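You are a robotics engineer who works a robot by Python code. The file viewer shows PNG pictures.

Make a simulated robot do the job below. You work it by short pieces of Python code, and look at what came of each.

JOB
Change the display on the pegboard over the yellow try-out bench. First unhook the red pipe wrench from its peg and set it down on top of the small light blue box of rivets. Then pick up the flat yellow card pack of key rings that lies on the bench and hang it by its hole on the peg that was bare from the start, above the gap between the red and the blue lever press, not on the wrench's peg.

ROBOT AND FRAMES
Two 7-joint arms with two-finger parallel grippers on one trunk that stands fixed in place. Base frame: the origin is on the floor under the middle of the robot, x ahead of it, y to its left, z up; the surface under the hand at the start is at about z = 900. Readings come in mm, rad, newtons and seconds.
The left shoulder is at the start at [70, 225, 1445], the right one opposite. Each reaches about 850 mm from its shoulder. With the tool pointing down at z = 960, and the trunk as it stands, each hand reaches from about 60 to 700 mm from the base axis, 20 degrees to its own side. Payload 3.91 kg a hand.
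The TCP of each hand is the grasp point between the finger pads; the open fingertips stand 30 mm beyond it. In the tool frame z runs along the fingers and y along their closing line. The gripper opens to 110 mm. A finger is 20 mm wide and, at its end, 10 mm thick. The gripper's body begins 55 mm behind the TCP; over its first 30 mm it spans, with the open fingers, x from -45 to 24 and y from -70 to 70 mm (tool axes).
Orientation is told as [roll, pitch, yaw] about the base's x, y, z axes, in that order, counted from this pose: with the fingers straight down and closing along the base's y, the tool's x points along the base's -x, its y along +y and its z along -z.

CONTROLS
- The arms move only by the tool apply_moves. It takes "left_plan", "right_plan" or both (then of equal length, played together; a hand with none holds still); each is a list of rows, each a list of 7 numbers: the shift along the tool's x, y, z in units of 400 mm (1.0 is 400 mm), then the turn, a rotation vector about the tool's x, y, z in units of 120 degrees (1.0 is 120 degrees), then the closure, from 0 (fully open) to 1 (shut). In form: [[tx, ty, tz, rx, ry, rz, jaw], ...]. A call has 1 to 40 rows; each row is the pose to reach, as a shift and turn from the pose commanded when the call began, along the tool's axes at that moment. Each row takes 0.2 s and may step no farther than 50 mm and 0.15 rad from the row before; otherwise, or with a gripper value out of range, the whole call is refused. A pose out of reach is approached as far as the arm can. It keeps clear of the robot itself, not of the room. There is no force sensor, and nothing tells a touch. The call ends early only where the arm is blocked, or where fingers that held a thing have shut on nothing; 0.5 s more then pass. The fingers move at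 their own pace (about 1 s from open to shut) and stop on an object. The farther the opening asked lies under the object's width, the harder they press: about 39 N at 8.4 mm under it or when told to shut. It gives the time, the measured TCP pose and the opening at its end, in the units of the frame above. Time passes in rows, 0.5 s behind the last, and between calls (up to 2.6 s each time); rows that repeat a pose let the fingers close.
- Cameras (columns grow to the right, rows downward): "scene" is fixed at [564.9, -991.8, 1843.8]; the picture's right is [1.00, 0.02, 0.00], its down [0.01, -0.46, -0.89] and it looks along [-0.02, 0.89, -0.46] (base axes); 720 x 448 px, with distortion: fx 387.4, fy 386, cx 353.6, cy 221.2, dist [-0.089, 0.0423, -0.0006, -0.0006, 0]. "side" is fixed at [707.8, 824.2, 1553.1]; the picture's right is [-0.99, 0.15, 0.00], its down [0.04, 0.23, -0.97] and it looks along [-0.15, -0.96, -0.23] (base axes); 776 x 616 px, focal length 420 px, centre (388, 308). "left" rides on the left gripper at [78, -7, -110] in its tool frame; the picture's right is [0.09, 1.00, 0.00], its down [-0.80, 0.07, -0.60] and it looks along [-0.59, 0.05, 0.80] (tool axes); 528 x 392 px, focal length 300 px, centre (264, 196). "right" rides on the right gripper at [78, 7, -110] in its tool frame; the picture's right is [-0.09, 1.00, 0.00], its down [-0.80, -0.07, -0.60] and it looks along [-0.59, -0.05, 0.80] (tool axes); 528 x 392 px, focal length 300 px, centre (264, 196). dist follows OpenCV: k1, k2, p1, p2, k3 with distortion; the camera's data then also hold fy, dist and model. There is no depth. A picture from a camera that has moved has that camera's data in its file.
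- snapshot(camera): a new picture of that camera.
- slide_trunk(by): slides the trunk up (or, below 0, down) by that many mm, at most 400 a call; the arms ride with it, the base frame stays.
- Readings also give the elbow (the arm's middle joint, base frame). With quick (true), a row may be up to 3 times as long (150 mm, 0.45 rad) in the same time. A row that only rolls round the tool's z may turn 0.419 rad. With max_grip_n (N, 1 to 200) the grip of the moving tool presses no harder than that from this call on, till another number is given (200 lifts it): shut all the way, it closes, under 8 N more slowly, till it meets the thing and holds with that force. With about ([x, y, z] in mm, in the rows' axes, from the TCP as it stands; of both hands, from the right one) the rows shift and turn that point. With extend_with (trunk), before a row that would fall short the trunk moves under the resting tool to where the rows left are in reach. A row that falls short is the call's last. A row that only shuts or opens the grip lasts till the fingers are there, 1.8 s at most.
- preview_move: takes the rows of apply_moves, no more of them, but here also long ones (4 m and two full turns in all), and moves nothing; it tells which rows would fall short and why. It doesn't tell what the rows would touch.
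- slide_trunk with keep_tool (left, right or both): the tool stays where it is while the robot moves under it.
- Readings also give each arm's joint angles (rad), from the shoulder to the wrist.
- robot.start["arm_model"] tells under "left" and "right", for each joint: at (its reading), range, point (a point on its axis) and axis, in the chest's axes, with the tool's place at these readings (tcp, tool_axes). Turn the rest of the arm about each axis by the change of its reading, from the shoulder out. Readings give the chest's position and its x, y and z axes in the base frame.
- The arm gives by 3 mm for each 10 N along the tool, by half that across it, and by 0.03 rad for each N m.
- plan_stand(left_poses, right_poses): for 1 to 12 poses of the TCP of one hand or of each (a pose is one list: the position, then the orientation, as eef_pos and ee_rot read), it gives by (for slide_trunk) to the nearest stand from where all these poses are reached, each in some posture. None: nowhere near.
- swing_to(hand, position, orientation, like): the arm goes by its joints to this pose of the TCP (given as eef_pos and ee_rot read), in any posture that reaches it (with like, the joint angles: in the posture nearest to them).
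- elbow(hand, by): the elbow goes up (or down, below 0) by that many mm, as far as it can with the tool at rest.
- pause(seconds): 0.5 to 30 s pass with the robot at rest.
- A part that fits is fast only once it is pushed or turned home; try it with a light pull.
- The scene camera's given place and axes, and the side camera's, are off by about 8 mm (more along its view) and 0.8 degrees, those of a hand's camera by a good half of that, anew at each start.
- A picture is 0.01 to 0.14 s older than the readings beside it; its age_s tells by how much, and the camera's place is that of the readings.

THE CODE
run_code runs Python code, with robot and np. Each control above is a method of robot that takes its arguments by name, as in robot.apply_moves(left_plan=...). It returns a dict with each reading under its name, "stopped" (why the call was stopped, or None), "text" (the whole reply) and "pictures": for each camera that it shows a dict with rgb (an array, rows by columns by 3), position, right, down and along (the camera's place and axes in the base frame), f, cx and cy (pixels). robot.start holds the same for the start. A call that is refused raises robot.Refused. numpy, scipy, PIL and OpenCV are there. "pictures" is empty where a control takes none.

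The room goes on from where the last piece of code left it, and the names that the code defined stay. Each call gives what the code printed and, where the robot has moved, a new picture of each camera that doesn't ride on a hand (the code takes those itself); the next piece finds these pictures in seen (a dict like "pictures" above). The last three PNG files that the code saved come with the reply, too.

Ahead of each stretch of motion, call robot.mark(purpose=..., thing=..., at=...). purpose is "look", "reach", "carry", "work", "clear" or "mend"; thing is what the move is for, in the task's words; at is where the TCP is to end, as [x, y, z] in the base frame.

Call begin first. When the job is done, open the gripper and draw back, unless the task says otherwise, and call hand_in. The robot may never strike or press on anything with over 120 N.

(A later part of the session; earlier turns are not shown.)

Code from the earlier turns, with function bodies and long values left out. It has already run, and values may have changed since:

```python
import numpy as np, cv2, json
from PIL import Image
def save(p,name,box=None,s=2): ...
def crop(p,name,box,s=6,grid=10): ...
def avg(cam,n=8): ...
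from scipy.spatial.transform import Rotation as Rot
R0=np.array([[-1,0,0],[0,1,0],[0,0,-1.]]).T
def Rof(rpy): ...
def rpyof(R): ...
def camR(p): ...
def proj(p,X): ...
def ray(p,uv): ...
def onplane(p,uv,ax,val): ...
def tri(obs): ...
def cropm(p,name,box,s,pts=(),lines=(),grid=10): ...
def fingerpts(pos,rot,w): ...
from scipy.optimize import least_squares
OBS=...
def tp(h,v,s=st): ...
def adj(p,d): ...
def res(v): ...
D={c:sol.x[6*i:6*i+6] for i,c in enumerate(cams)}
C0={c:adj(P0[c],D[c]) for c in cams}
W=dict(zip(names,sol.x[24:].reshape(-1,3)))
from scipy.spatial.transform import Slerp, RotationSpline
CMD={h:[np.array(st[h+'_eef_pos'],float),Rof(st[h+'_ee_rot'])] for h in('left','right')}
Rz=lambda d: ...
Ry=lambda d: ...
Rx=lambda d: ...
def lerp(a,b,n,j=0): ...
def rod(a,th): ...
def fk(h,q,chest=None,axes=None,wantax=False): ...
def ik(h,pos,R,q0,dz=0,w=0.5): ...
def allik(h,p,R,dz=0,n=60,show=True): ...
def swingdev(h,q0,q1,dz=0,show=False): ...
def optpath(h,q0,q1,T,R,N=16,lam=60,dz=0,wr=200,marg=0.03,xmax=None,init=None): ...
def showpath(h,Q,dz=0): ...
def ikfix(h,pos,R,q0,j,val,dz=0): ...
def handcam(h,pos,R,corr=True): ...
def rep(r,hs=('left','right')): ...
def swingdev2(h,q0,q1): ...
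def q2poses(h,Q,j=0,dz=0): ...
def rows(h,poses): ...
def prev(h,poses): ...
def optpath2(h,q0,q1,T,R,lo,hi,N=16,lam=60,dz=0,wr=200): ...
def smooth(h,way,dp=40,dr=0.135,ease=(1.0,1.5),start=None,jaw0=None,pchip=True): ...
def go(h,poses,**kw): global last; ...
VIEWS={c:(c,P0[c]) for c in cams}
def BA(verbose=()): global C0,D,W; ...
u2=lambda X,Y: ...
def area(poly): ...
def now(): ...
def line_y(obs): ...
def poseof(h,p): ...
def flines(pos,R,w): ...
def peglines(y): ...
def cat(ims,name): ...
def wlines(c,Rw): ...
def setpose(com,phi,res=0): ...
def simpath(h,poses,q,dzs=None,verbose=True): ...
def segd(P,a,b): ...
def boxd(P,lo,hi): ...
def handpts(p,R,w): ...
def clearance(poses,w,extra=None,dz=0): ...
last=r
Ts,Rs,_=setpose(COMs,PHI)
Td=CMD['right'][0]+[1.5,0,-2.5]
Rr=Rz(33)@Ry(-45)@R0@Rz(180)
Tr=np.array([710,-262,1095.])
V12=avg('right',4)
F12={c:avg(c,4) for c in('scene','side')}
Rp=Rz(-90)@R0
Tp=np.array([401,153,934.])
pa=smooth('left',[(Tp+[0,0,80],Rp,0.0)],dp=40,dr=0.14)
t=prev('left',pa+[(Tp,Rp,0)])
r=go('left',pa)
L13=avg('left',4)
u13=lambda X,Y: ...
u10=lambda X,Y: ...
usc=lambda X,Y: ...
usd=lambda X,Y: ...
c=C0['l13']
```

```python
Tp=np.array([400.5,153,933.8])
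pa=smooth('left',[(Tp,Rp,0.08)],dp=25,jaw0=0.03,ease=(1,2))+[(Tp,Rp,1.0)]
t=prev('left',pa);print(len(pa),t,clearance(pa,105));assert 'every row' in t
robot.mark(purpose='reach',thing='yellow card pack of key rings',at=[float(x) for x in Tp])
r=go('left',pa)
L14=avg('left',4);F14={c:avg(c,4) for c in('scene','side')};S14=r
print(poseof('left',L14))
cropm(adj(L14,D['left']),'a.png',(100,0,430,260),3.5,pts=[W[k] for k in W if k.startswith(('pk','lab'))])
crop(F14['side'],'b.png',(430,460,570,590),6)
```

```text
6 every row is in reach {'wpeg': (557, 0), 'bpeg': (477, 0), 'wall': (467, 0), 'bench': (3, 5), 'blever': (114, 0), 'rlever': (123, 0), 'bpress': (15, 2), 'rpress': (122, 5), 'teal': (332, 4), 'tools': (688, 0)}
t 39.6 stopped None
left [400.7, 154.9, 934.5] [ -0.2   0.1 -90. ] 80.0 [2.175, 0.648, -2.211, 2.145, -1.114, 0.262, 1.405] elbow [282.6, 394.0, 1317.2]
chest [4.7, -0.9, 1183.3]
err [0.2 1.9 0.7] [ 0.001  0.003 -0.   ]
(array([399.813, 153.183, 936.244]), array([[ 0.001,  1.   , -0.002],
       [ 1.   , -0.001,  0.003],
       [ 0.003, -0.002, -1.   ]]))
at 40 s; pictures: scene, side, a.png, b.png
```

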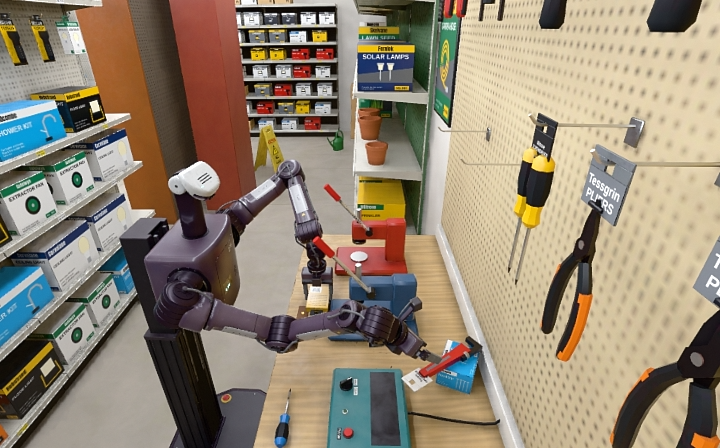

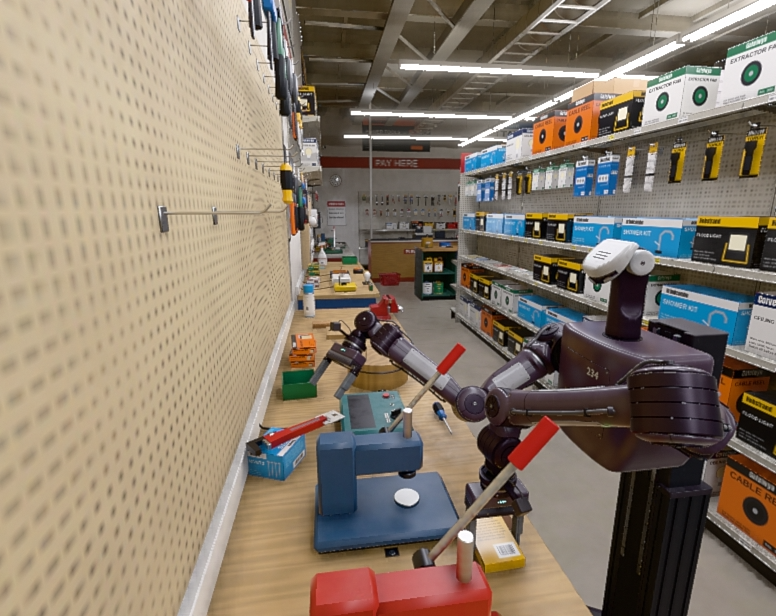

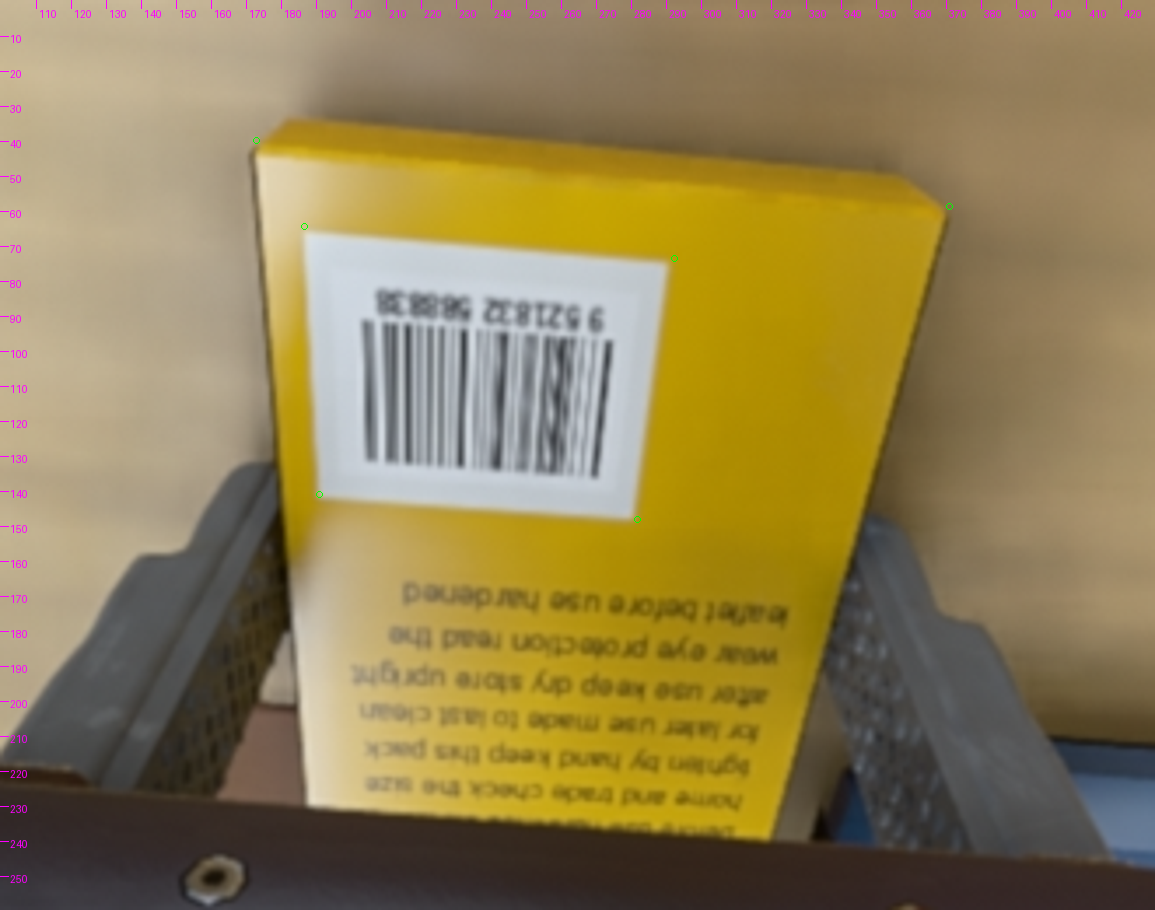

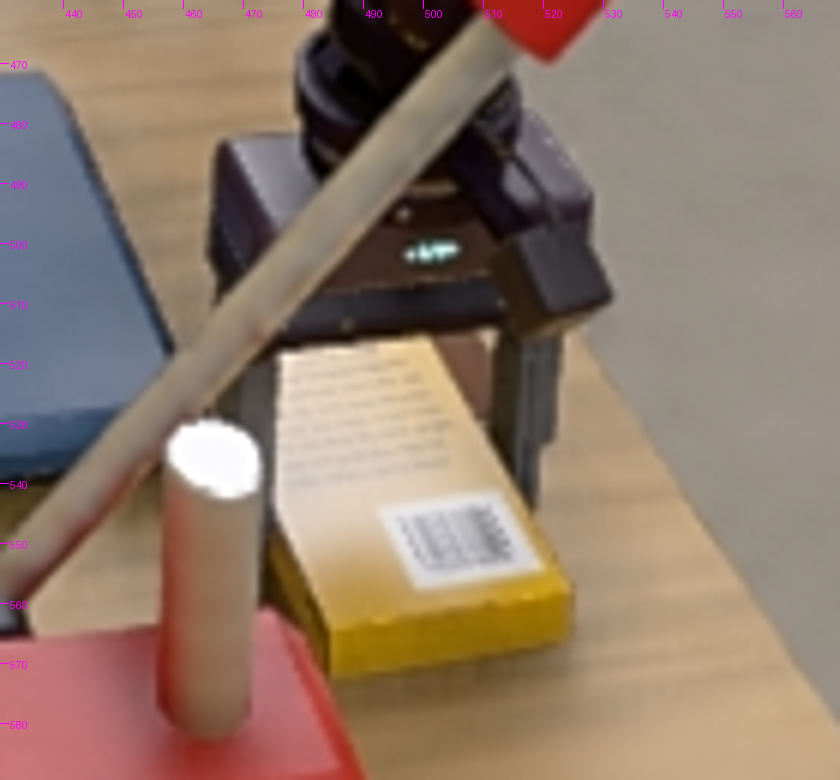

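```python
HOLE=np.array([-86,0,23.]);
def packlines(p,R,hole=None):
    h=HOLE if hole is None else hole;L=[]
    def rect(x0,x1,hy,z):
        P=[p+R@(h+np.array(v)) for v in[(x0,-hy,z),(x1,-hy,z),(x1,hy,z),(x0,hy,z)]];return list(zip(P,P[1:]+P[:1]))
    return rect(12.4,142.4,40,-10)+rect(12.4,142.4,40,10)+rect(-15.3,12.4,22.3,0)+rect(-7.15,7.15,7.15,0)
PP=np.array([a+(b-a)*t for a,b in packlines(np.zeros(3),np.eye(3))[:12] for t in(0,.25,.5,.75)])
def hangpose(hole,beta):
    R=Ry(-(90-beta))@R0;return np.array(hole,float)-R@HOLE,R
UP=240;YP=148.3
print(clearance([(CMD['left'][0]+[0,0,z],Rp) for z in range(10,UP+1,10)],80,PP))
print(clearance([(CMD['right'][0]+[0,0,z],CMD['right'][1]) for z in range(10,UP+1,10)],110))
Th,Rh=hangpose((766,YP,1573),28);print(Th)
s0=(CMD['left'][0]+[0,0,UP],Rp);Sh=Slerp([0,1],Rot.from_matrix([Rp,Rh]))
way=[(np.array([520,165,1370.]),Sh(.5).as_matrix(),1.0),(Th+[-45,2,-12],Sh(.95).as_matrix(),1.0),(Th,Rh,1.0)]
pb=smooth('left',way,start=s0,dp=42,dr=.14,ease=(1,2),pchip=False)
fin=[hangpose(h,b)+(1.0,) for h,b in[((786,YP,1560),28),((805,YP,1547),25),((835,YP,1547),0),((835,YP,1542),0)]]
print(len(pb),clearance(pb,80,PP))
print(prev('left',[(p-[0,0,UP],R,j) for p,R,j in pb+fin]))
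_=simpath('left',pb[::2]+fin,last['left_joint angles'],UP-260)
```

```text
{'wpeg': (473, 23), 'bpeg': (377, 23), 'wall': (468, 23), 'bench': (10, 0), 'blever': (88, 23), 'rlever': (72, 21), 'bpress': (10, 2), 'rpress': (91, 0), 'teal': (278, 5), 'tools': (654, 23)}
{'wpeg': (143, 23), 'bpeg': (409, 23), 'wall': (169, 0), 'bench': (176, 0), 'blever': (196, 0), 'rlever': (547, 3), 'bpress': (188, 2), 'rpress': (519, 0), 'teal': (117, 0), 'tools': (118, 23)}
[ 705.318  148.3   1507.864]
16 {'wpeg': (254, 15), 'bpeg': (14, 15), 'wall': (165, 15), 'bench': (252, 0), 'blever': (55, 2), 'rlever': (71, 0), 'bpress': (83, 0), 'rpress': (158, 2), 'teal': (346, 0), 'tools': (530, 15)}
every row is in reach
0 [ 410.  155. 1189.] [ 2.2   0.69 -2.2   2.15 -1.11  0.27  1.42] err 0.0 elbow [ 272.  404. 1557.] J5 [ 377.  160. 1452.]
1 [ 445.  160. 1249.] [ 2.31  0.82 -2.14  2.13 -1.13  0.28  1.54] err 0.0 elbow [ 238.  433. 1562.] J5 [ 376.  190. 1503.]
2 [ 480.  164. 1306.] [ 2.38  0.89 -2.08  2.09 -1.13  0.27  1.68] err 0.0 elbow [ 216.  448. 1563.] J5 [ 374.  210. 1546.]
3 [ 513.  165. 1359.] [ 2.42  0.92 -2.03  2.05 -1.11  0.21  1.86] err 0.0 elbow [ 206.  452. 1566.] J5 [ 371.  220. 1580.]
4 [ 543.  163. 1406.] [ 2.45  0.9  -1.98  2.   -1.1   0.11  2.06] err 0.0 elbow [ 205.  449. 1573.] J5 [ 370.  217. 1604.]
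5 [ 577.  158. 1446.] [ 2.45  0.83 -1.95  1.93 -1.08 -0.02  2.27] err 0.0 elbow [ 213.  435. 1585.] J5 [ 378.  204. 1622.]
6 [ 630.  152. 1484.] [ 2.41  0.7  -1.94  1.76 -1.06 -0.16  2.45] err 0.0 elbow [ 237.  404. 1599.] J5 [ 410.  181. 1637.]
7 [ 694.  149. 1505.] [ 2.34  0.55 -1.96  1.5  -1.   -0.22  2.49] err 0.0 elbow [ 267.  365. 1603.] J5 [ 464.  162. 1644.]
8 [ 725.  148. 1495.] [ 2.28  0.49 -1.98  1.39 -0.93 -0.22  2.46] err 0.0 elbow [ 283.  350. 1596.] J5 [ 494.  160. 1631.]
9 [ 748.  148. 1479.] [ 2.22  0.48 -2.01  1.35 -0.83 -0.28  2.44] err 0.0 elbow [ 293.  346. 1585.] J5 [ 512.  163. 1605.]
10 [ 812.  148. 1461.] [ 2.1   0.41 -2.27  1.28 -0.2  -0.64  2.33] err 0.0 elbow [ 320.  330. 1554.] J5 [ 556.  182. 1493.]
11 [ 812.  148. 1456.] [ 2.09  0.41 -2.27  1.28 -0.19 -0.64  2.33] err 0.0 elbow [ 321.  330. 1552.] J5 [ 557.  182. 1488.]
at 40 s; pictures: scene, side
```

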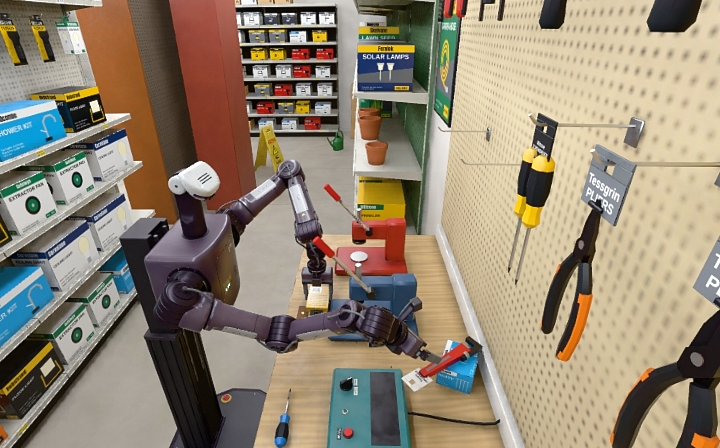

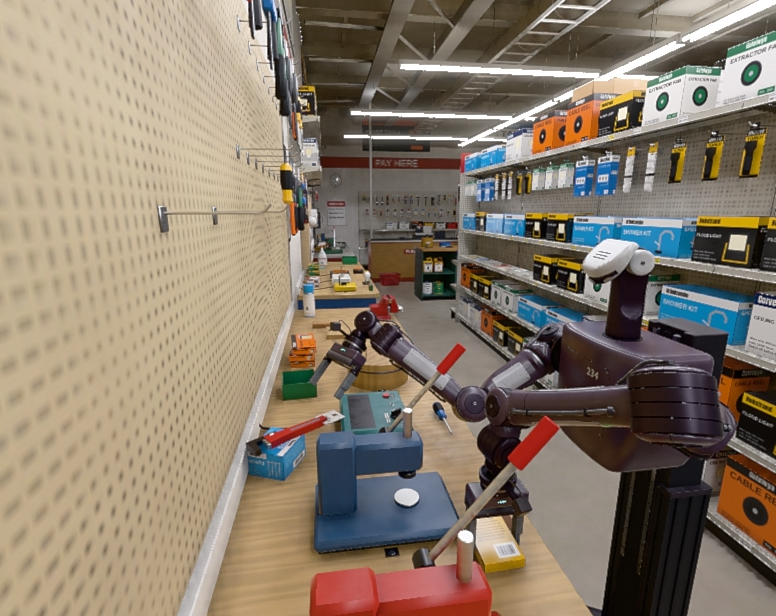

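```python
robot.mark(purpose='carry',thing='yellow card pack of key rings',at=[812.,148.,1456.])
r=robot.slide_trunk(by=UP);last=r;rep(r)
for h in CMD: CMD[h][0]=CMD[h][0]+[0,0,UP];print(h,np.array(r[h+'_eef_pos'])-CMD[h][0])
assert not r['stopped'] and r['left_gripper_width']>75 and np.linalg.norm(np.array(r['left_eef_pos'])-CMD['left'][0])<5
t=prev('left',pb+fin);print(t);assert 'every row' in t
r=go('left',pb)
L15=avg('left',4);F15={c:avg(c,8) for c in('scene','side')};S15=r
p,R=poseof('left',L15);print('hole',p+R@HOLE, np.array(r['left_eef_pos'])+Rof(r['left_ee_rot'])@HOLE)
L=packlines(p,R)+peglines(YP)
cat([cropm(adj(F15['side'],D['side']),'b.png',(255,175,315,235),11,lines=LL,grid=5) for LL in([],L)],'b.png')
cat([cropm(adj(F15['scene'],D['scene']),'c.png',(412,105,452,145),16,lines=LL,grid=5) for LL in([],L)],'c.png')
cat([crop(V,'a.png',(100,0,430,260),2.1) for V in(L14,L15)],'a.png')
```

```text
t 43.1 stopped None
left [400.4, 153.8, 1173.6] [ -0.2   0.1 -89.9] 80.0 [2.166, 0.649, -2.208, 2.145, -1.114, 0.255, 1.407] elbow [283.5, 392.3, 1556.0]
right [708.8, -261.5, 1335.9] [   0.2   45.  -146.8] 110.2 [1.014, -0.195, 0.48, 1.384, 0.298, -1.747, 2.018] elbow [330.9, -176.9, 1285.1]
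chest [6.8, 1.6, 1424.7]
left [-0.1  0.8 -0.2]
right [-1.2  0.5  0.9]
every row is in reach
t 47.2 stopped None
left [702.0, 151.3, 1507.0] [ -0.5 -62.2   0.4] 80.0 [2.328, 0.536, -1.957, 1.478, -0.988, -0.232, 2.503] elbow [270.2, 362.4, 1605.0]
chest [7.3, 0.2, 1425.1]
err [-3.3  3.  -0.9] [-0.004 -0.003 -0.   ]
hole [ 762.818  152.168 1573.534] [ 762.493  151.539 1572.311]
at 47 s; pictures: scene, side, b.png, c.png, a.png
```

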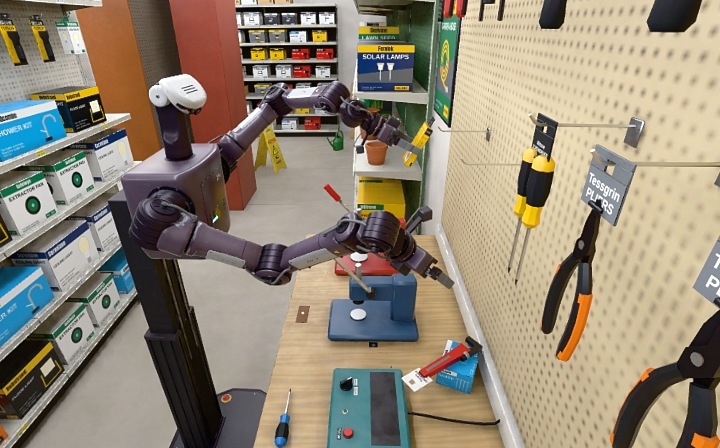

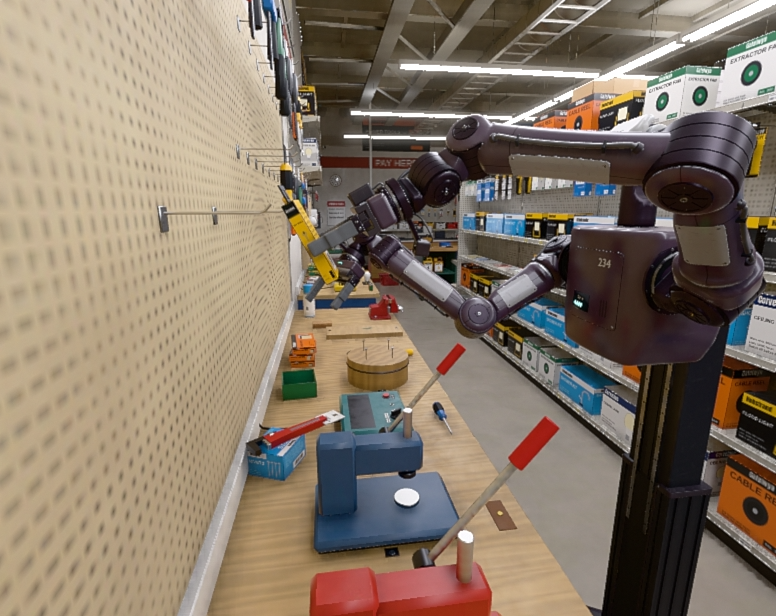

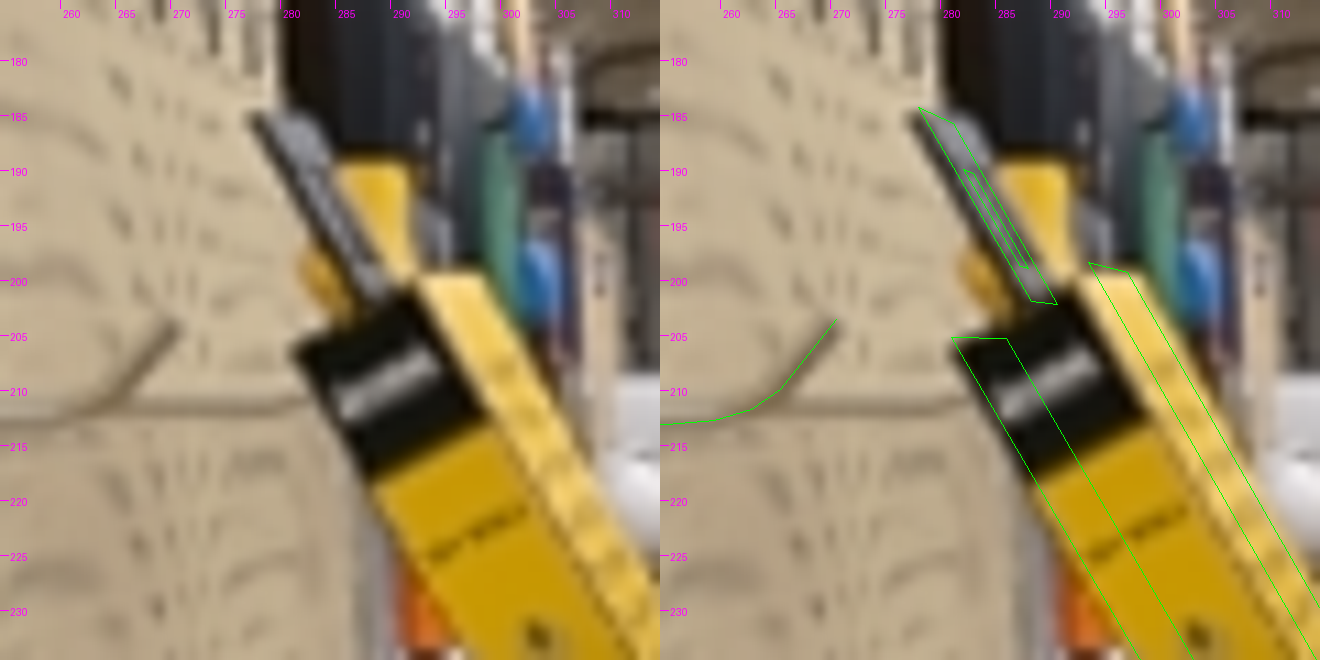

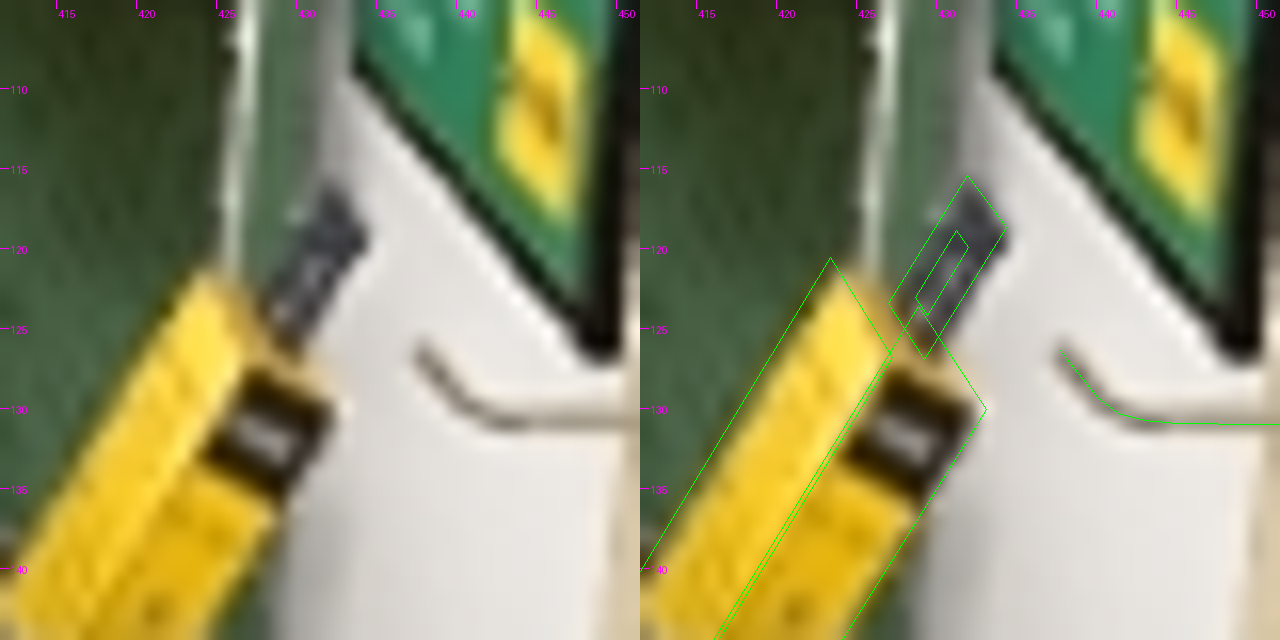

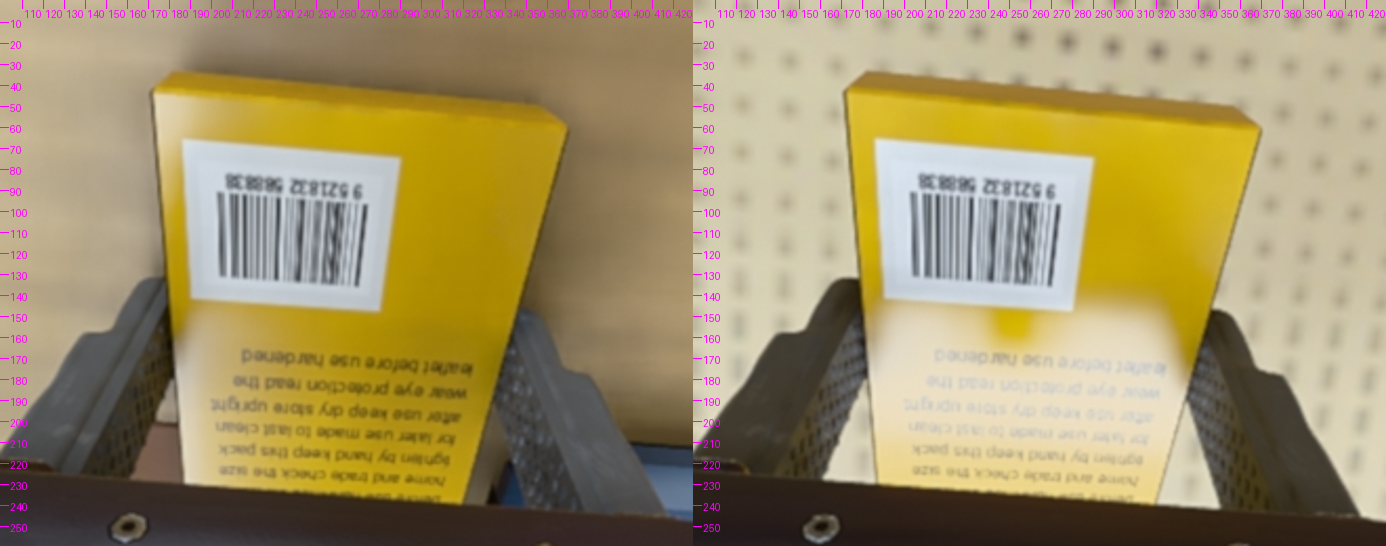

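```python
from scipy.ndimage import map_coordinates, gaussian_filter
def gray(p): return p['rgb'].astype(float)@[.3,.59,.11]
def samp(p,X,img=None):
    uv=np.atleast_2d(proj(p,X));return map_coordinates(gray(p) if img is None else img,[uv[:,1],uv[:,0]],order=3,mode='constant',cval=np.nan)
def ortho(p,yr,zr,x=939.5,res=.5):
    Y,Z=np.meshgrid(np.arange(*yr,res),np.arange(*zr,res));X=np.stack([np.full(Y.size,x),Y.ravel(),Z.ravel()],1)
    return Y,Z,samp(p,X).reshape(Y.shape)
def dots(p,yr,zr,x=939.5):
    from scipy.ndimage import minimum_filter
    Y,Z,I=ortho(p,yr,zr,x);I=np.nan_to_num(I,nan=np.nanmean(I));G=gaussian_filter(I,4)-gaussian_filter(I,14)
    m=(G==minimum_filter(G,30))&(G<-5);m[:12]=m[-12:]=False;m[:,:12]=m[:,-12:]=False
    return np.stack([Y[m],Z[m]],1),I
cl=adj(L15,D['left'])
ims=[]
for nm,pv,yr,zr in[('v1 bare',C0['v1'],(70,230),(1565,1680)),('v1 wr',C0['v1'],(-270,-170),(1500,1620)),('v2',C0['v2'],(-280,-185),(1270,1360)),('v2b',C0['v2'],(-90,10),(1270,1360)),('l15',cl,(70,230),(1335,1385)),('l15a',cl,(-60,20),(1350,1450)),('l15b',cl,(290,370),(1350,1450))]:
    d,I=dots(pv,yr,zr);print(nm,np.sort(d[:,0]).round(1))
    ims.append(Image.fromarray(np.clip(I,0,255).astype(np.uint8)[::-1]).convert('RGB'))
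cat(ims,'a.png')
# wire centre in both fixed cameras
def ridge(p,us,v0,hw=3):
    g=gray(p);o=[]
    for u in us:
        v=np.arange(int(round(v0))-hw,int(round(v0))+hw+1);c=g[v,u];w=np.maximum(0,np.median(np.r_[c[:1],c[-1:]])-c-3)
        if w.sum()>0:o.append((u,(w*v).sum()/w.sum()))
    return np.array(o)
for nm,pv,us,v0 in[('scene',C0['scene'],range(451,483),131),('scene',C0['scene'],range(444,449),131),('side',C0['side'],range(175,205),213),('side',C0['side'],range(222,255),212)]:
    o=ridge(pv,us,v0).mean(0);print(nm,o,[onplane(pv,o,1,y)[2].round(2) for y in(144,148,152)])
cs12=adj(F12['scene'],D['scene']);sd12=adj(F12['side'],D['side'])
for nm,pv,us,v0 in[('scene w',cs12,range(470,515),164),('side w',sd12,range(268,278),211)]:
    o=ridge(pv,us,v0).mean(0);print(nm,o,[onplane(pv,o,1,y)[2].round(2) for y in(-154,-150,-146)])
```

```text
v1 bare [ 84.   84.   84.   84.5 109.  109.5 109.5 109.5 134.5 134.5 134.5 134.5 159.5 159.5 159.5 160.  184.5 185.  185.  185.  210.  210.  210.5 212.5]
v1 wr [-259.5 -259.5 -259.5 -259.5 -259.5 -234.5 -234.5 -234.5 -234.5 -234.5 -209.5 -209.5 -209.5 -209.5 -209.5 -185.  -184.5 -184.5 -184.5 -184.5]
v2 [-259.  -259.  -259.  -234.  -234.  -234.  -209.5 -209.  -209. ]
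v2b [-66.5 -66.5 -66.5 -42.  -42.  -42.  -17.  -16.5 -16.5]
l15 [ 99.5 125.5 148.5 162.  199. ]
l15a [-39.5 -39.  -39.  -39.  -14.  -14.  -14.  -14.   11.   11.   11.   11. ]
l15b [314.  314.5 314.5 314.5 339.5 339.5 339.5 339.5]
scene [466.5   131.088] [np.float64(1547.94), np.float64(1546.92), np.float64(1545.9)]
scene [446.    130.699] [np.float64(1548.43), np.float64(1547.41), np.float64(1546.39)]
side [189.5   213.198] [np.float64(1546.49), np.float64(1546.54), np.float64(1546.58)]
side [238.    213.139] [np.float64(1546.42), np.float64(1546.46), np.float64(1546.5)]
scene w [492.    164.065] [np.float64(1547.9), np.float64(1546.52), np.float64(1545.14)]
side w [272.5   211.443] [np.float64(1546.77), np.float64(1546.79), np.float64(1546.82)]
at 47 s; pictures: a.png
```

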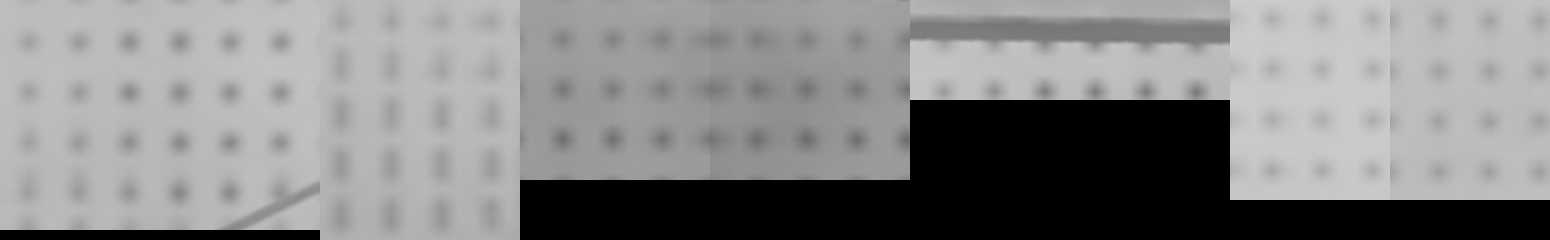

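```python
def edge_meas(pv,a,b,rngs=((.05,.95),),hw=1.8):
    g=gray(pv);ua,ub=proj(pv,a),proj(pv,b);t=(ub-ua)/np.linalg.norm(ub-ua);n=np.array([-t[1],t[0]])
    ts=np.concatenate([np.linspace(x,y,25) for x,y in rngs]);base=proj(pv,a+(b-a)*ts[:,None]);s=np.arange(-hw-1,hw+1.01,.05)
    pr=np.array([map_coordinates(g,[base[:,1]+n[1]*k,base[:,0]+n[0]*k],order=3) for k in s])
    gr=np.abs(np.gradient(pr,axis=0)).mean(1);gr=gaussian_filter(gr,4);m=np.abs(s)<=hw;i=np.argmax(gr*m)
    mid=a+(b-a)*ts.mean();J=np.array([(proj(pv,mid+e)-proj(pv,mid))@n for e in np.eye(3)])
    return s[i],J,gr[i]*20
def packfit(p,R,F,show=True):
    X=lambda x,y,z:p+R@(HOLE+np.array([x,y,z]));sc=adj(F['scene'],D['scene']);sd=adj(F['side'],D['side'])
    lr=((.18,.42),(.72,.95))
    E=[('sc far back',sc,X(12.4,40,-10),X(142.4,40,-10),lr,(0,-1)),('sc near back',sc,X(12.4,-40,-10),X(142.4,-40,-10),((.02,.13),),(0,-1)),('sc near front',sc,X(12.4,-40,10),X(142.4,-40,10),((.02,.13),(.25,.42),(.72,.95)),(0,1)),
       ('sc top',sc,X(12.4,-40,-10),X(12.4,-40,10),((.2,.8),),(-1,0)),('sc band',sc,X(33,-40,-10),X(33,-40,10),((.2,.8),),(2,0)),('sc bot',sc,X(142.4,-40,-10),X(142.4,-40,10),((.2,.8),),(1,0)),
       ('sd near front',sd,X(12.4,40,10),X(142.4,40,10),((.02,.13),(.72,.95)),(0,1)),('sd near back',sd,X(12.4,40,-10),X(142.4,40,-10),((.02,.13),),(0,-1)),('sd far back',sd,X(12.4,-40,-10),X(142.4,-40,-10),((.05,.35),),(0,-1)),
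       ('sd top',sd,X(12.4,40,-10),X(12.4,40,10),((.62,.9),),(-1,0)),('sd band',sd,X(33,40,-10),X(33,40,10),((.2,.8),),(2,0)),('sd bot',sd,X(142.4,40,-10),X(142.4,40,10),((.2,.8),),(1,0))]
    A=[];b=[]
    for nm,pv,a_,b_,rg_,(sx,sz) in E:
        s,J,gq=edge_meas(pv,a_,b_,rg_)
        A.append(np.r_[J,(J@R[:,0])*(sx if abs(sx)==1 else 0),(J@R[:,2])*sz,(J@R[:,0])*(sx==2)]);b.append(s)
        if show: print(nm,round(s,2),J.round(2),round(gq))
    A=np.array(A);b=np.array(b);x=np.linalg.lstsq(A,b,rcond=None)[0]
    print('offset,size',x.round(2),'res',(A@x-b).round(2),'sd',(0.15*np.sqrt(np.diag(np.linalg.inv(A.T@A))))[:3].round(2));print('hole',p+R@HOLE+x[:3])
    return p+R@HOLE+x[:3]
p,R=poseof('left',L15);H15=packfit(p,R,F15)
for nm,pv in(('side',adj(F15['side'],D['side'])),):
    g=gray(pv)
    for v in range(203,210):
        u=np.arange(262,275);c=g[v,u];w=np.maximum(0,np.median(c)-c-4);uu=(w*u).sum()/max(w.sum(),1e-6);print(v,round(uu,2),round(w.sum()),onplane(pv,(uu,v),1,149).round(1))
```

```text
sc far back -0.8 [-0.27  0.08  0.14] 50
sc near back -0.15 [-0.3   0.09  0.16] 122
sc near front 0.2 [-0.29  0.09  0.15] 73
sc top 0.45 [-0.17 -0.05 -0.31] 103
sc band 0.25 [-0.16 -0.05 -0.31] 103
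sc bot -0.65 [-0.15 -0.08 -0.29] 22
sd near front 0.85 [ 0.61  0.06 -0.32] 70
sd near back 1.8 [ 0.62  0.04 -0.33] 106
sd far back -0.75 [ 0.55  0.03 -0.29] 54
sd top -0.75 [0.35 0.04 0.66] 74
sd band -0.2 [0.34 0.01 0.65] 67
sd bot 0.75 [ 0.31 -0.1   0.59] 49
offset,size [ 0.9   1.38 -0.33 -1.27 -0.08  0.54] res [ 0.59 -0.07 -0.36 -0.11 -0.18  0.08 -0.17 -1.03  1.42 -0.05 -0.09  0.04] sd [0.12 0.72 0.13]
hole [ 763.715  153.549 1573.204]
203 269.52 24 [ 786.6  149.  1561.2]
204 269.73 77 [ 786.4  149.  1559.7]
205 269.17 134 [ 787.3  149.  1558.3]
206 268.62 125 [ 788.2  149.  1556.8]
207 267.68 143 [ 789.7  149.  1555.4]
208 266.84 188 [ 791.   149.  1553.9]
209 265.93 170 [ 792.4  149.  1552.4]
at 47 s; pictures: none, as the robot has not moved
```

```python
def blob(pv,uv,sign,sig=1.3):
    g=gray(pv);u0,v0=int(round(uv[0])),int(round(uv[1]));k=20
    P=cv2.resize(g[v0-10:v0+11,u0-10:u0+11],None,fx=k,fy=k,interpolation=cv2.INTER_CUBIC)
    G=sign*(gaussian_filter(P,sig*k)-gaussian_filter(P,1.6*sig*k));c=int(10.5*k);w=int(1.6*k)
    i,j=np.unravel_index(np.argmax(G[c-w:c+w,c-w:c+w]),(2*w,2*w))
    return np.array([u0-10+(c-w+j+.5)/k-.5,v0-10+(c-w+i+.5)/k-.5])
sc=adj(F15['scene'],D['scene']);sd=adj(F15['side'],D['side'])
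for nm,a,b,sg,s1,s2 in[('text',(428.06,131.9),(289.8,209.4),1,.8,1.8),('dot',(421.2,142.75),(303.4,232.4),-1,.6,1.2)]:
    ua,ub=blob(sc,a,sg,s1),blob(sd,b,sg,s2)
    for A_,B_ in((ua,ub),(a,b)):
        s=least_squares(lambda X:np.r_[proj(sc,X-40*R[:,1])-A_,proj(sd,X+40*R[:,1])-B_],p);print(nm,np.round(A_,2),np.round(B_,2),s.x.round(1),s.fun.round(2),'in tool',(R.T@(s.x-p)).round(1))
cat([cropm(sc,'c.png',(365,108,440,175),10,lines=flines(p,R,80),grid=10),cropm(sd,'c.png',(275,175,395,290),5.5,lines=flines(p,R,80),grid=10)],'c.png')
```

```text
text [428.32 132.02] [290.27 209.08] [ 753.1  152.9 1552.4] [ 0.23 -0.21  0.11  0.1 ] in tool [-62.8   0.8  24.3]
text [428.06 131.9 ] [289.8 209.4] [ 753.4  157.3 1551.9] [ 0.35 -0.31  0.16  0.15] in tool [-62.5   5.3  24.8]
dot [421.28 142.78] [303.42 232.48] [ 736.   155.  1519.7] [ 0.51 -0.28  0.24  0.14] in tool [-25.9   3.1  24.6]
dot [421.2  142.75] [303.4 232.4] [ 736.   155.3 1519.8] [ 0.57 -0.31  0.27  0.15] in tool [-26.    3.4  24.5]
at 47 s; pictures: c.png
```

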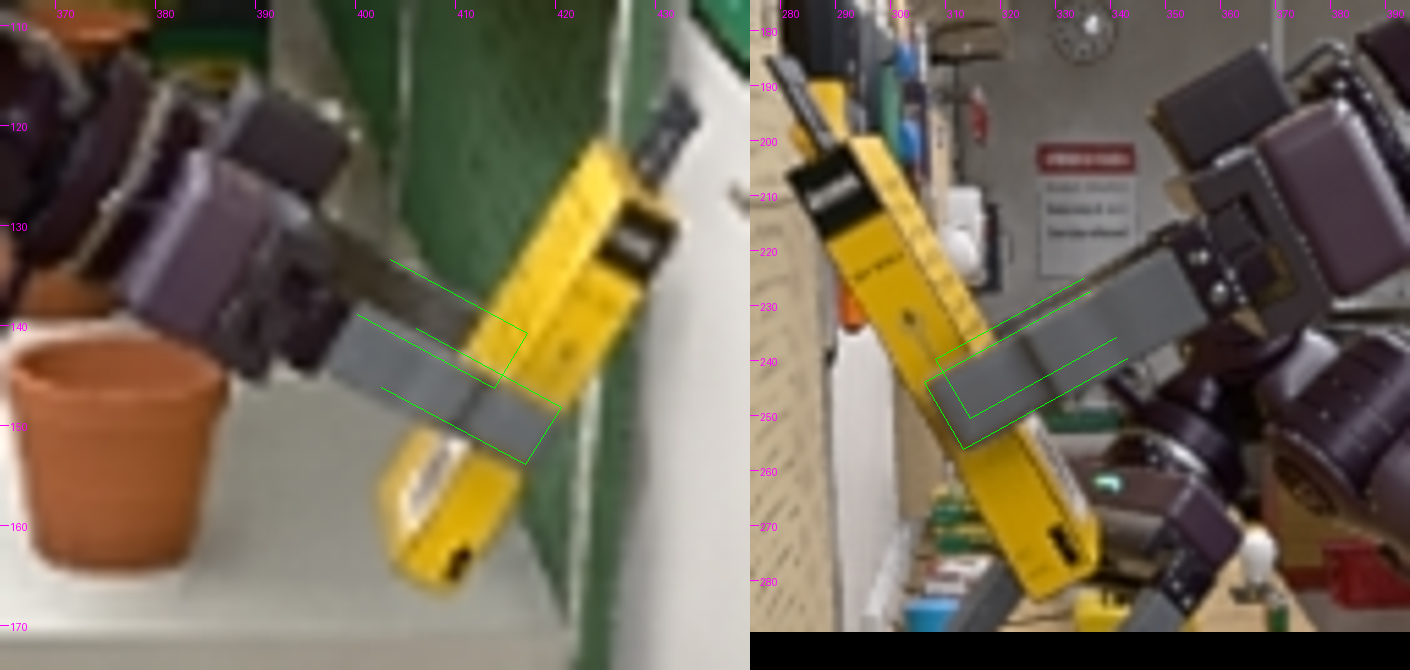

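```python
CO=np.array([2.3,0,0.3]);YC=146.8
pa=[hangpose(np.array([x,YC,z])+CO,28)+(1.0,) for x,z in[(769,1571),(776,1568),(782,1564),(786,1560),(789,1556.3),(791,1554)]]
robot.mark(purpose='carry',thing='yellow card pack of key rings',at=[812.,148.,1456.])
r=go('left',pa)
def lookhang():
    Lx=avg('left',4);F={c:avg(c,8) for c in('scene','side')}
    p,R=poseof('left',Lx);print('hole',p+R@HOLE, np.array(last['left_eef_pos'])+Rof(last['left_ee_rot'])@HOLE)
    L=packlines(p,R)+peglines(149)
    u,v=proj(adj(F['side'],D['side']),p+R@HOLE).astype(int)
    cat([cropm(adj(F['side'],D['side']),'b.png',(u-25,v-25,u+35,v+35),11,lines=LL,grid=5) for LL in([],L)],'b.png')
    u,v=proj(adj(F['scene'],D['scene']),p+R@HOLE).astype(int)
    cat([cropm(adj(F['scene'],D['scene']),'c.png',(u-22,v-15,u+18,v+25),16,lines=LL,grid=5) for LL in([],L)],'c.png')
    cat([crop(V,'a.png',(100,0,430,260),2.1) for V in(L15,Lx)],'a.png')
    return Lx,F
L16,F16=lookhang()
```

```text
t 49.5 stopped None
left [730.2, 147.9, 1490.7] [ -0.4 -62.2   0.3] 80.0 [2.26, 0.489, -1.965, 1.379, -0.932, -0.239, 2.457] elbow [287.0, 348.9, 1594.2]
chest [7.3, 0.1, 1425.1]
err [-2.4  1.1  1.5] [-0.003 -0.004 -0.001]
hole [ 790.065  148.045 1556.843] [ 790.628  148.041 1556.072]
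at 50 s; pictures: scene, side, b.png, c.png, a.png
```

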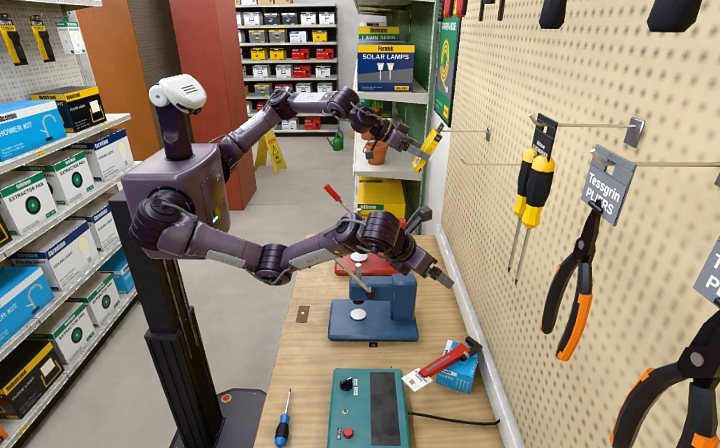

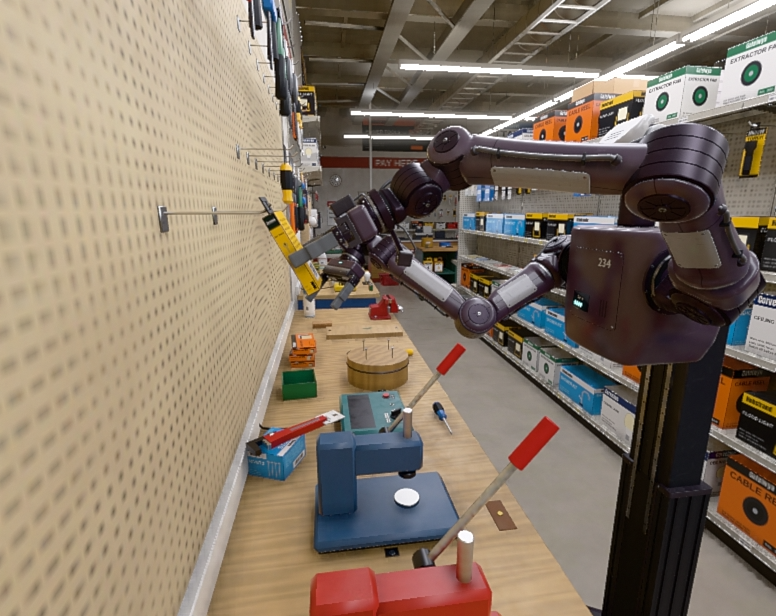

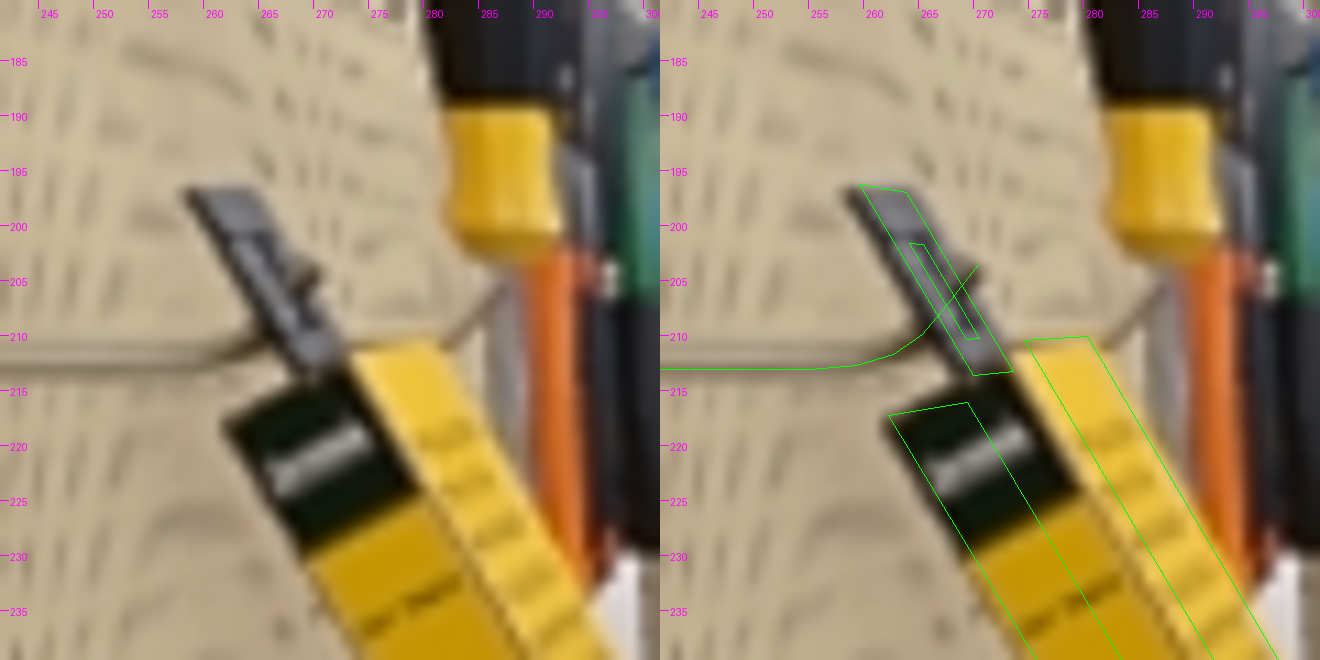

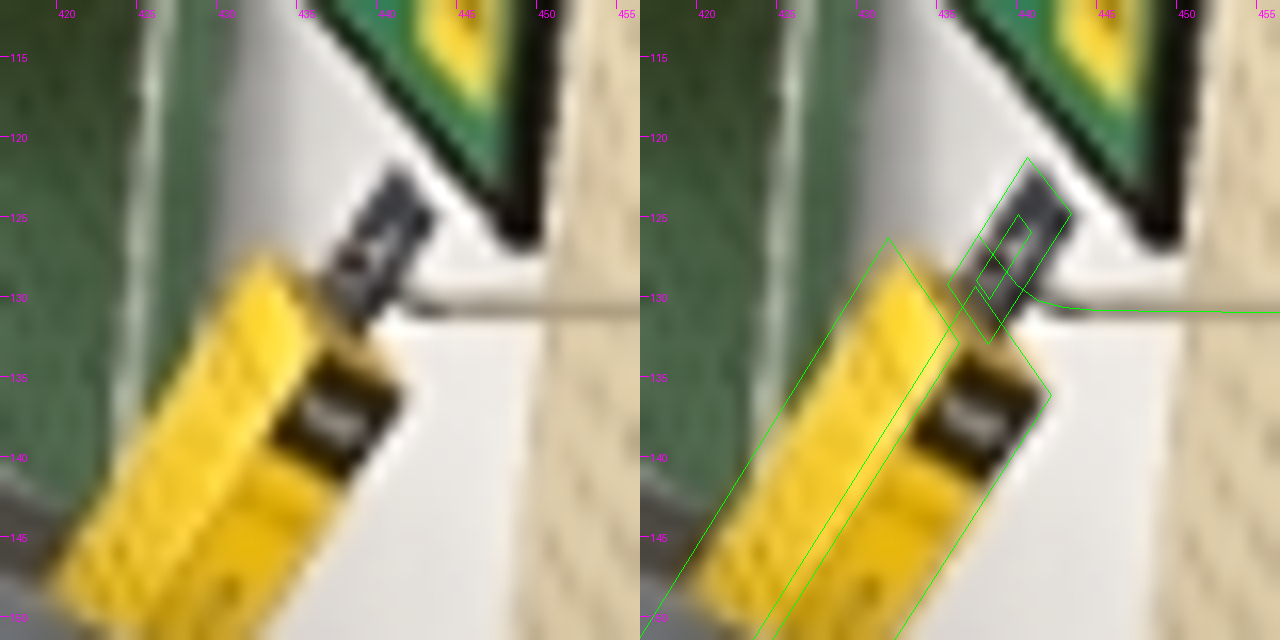

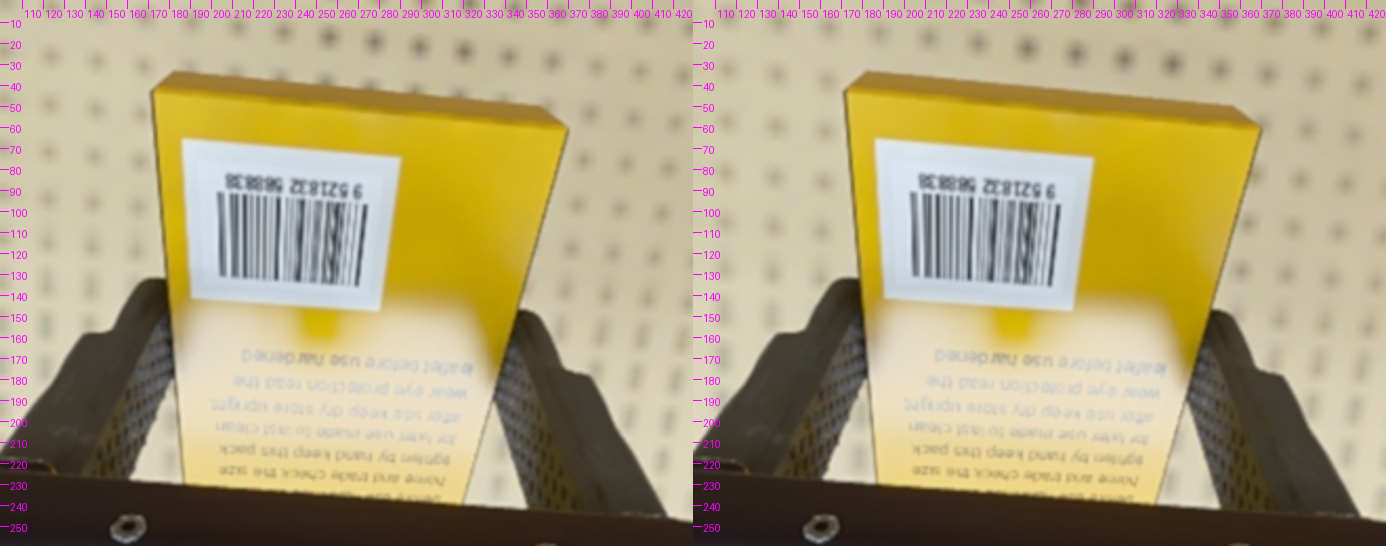

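```python
CO=np.array([2.2,0,-1.2]);YC=147.0
pa=[hangpose(np.array([x,YC,z])+CO,b)+(1.0,) for x,z,b in[(793.5,1551.2,28),(797.5,1548.4,28),(803,1546.8,26.5),(810,1546.5,22.5),(817,1546.4,17.5),(824,1546.3,12),(830,1546.1,7),(834,1545.5,2.5),(836,1544.8,0)]]
t=prev('left',pa);print(t);assert 'every row' in t
robot.mark(purpose='carry',thing='yellow card pack of key rings',at=[float(x) for x in pa[-1][0]])
r=go('left',pa)
L17,F17=lookhang()
```

```text
every row is in reach
t 51.7 stopped None
left [814.0, 147.3, 1457.3] [-21.8 -89.8  21.8] 80.0 [2.066, 0.435, -2.208, 1.288, -0.201, -0.651, 2.272] elbow [321.0, 337.5, 1546.0]
chest [8.9, 0.4, 1423.9]
err [-1.2  0.3 -0.3] [-0.001  0.003 -0.001]
hole [ 835.65   147.968 1543.711] [ 837.223  147.366 1543.24 ]
at 52 s; pictures: scene, side, b.png, c.png, a.png
```

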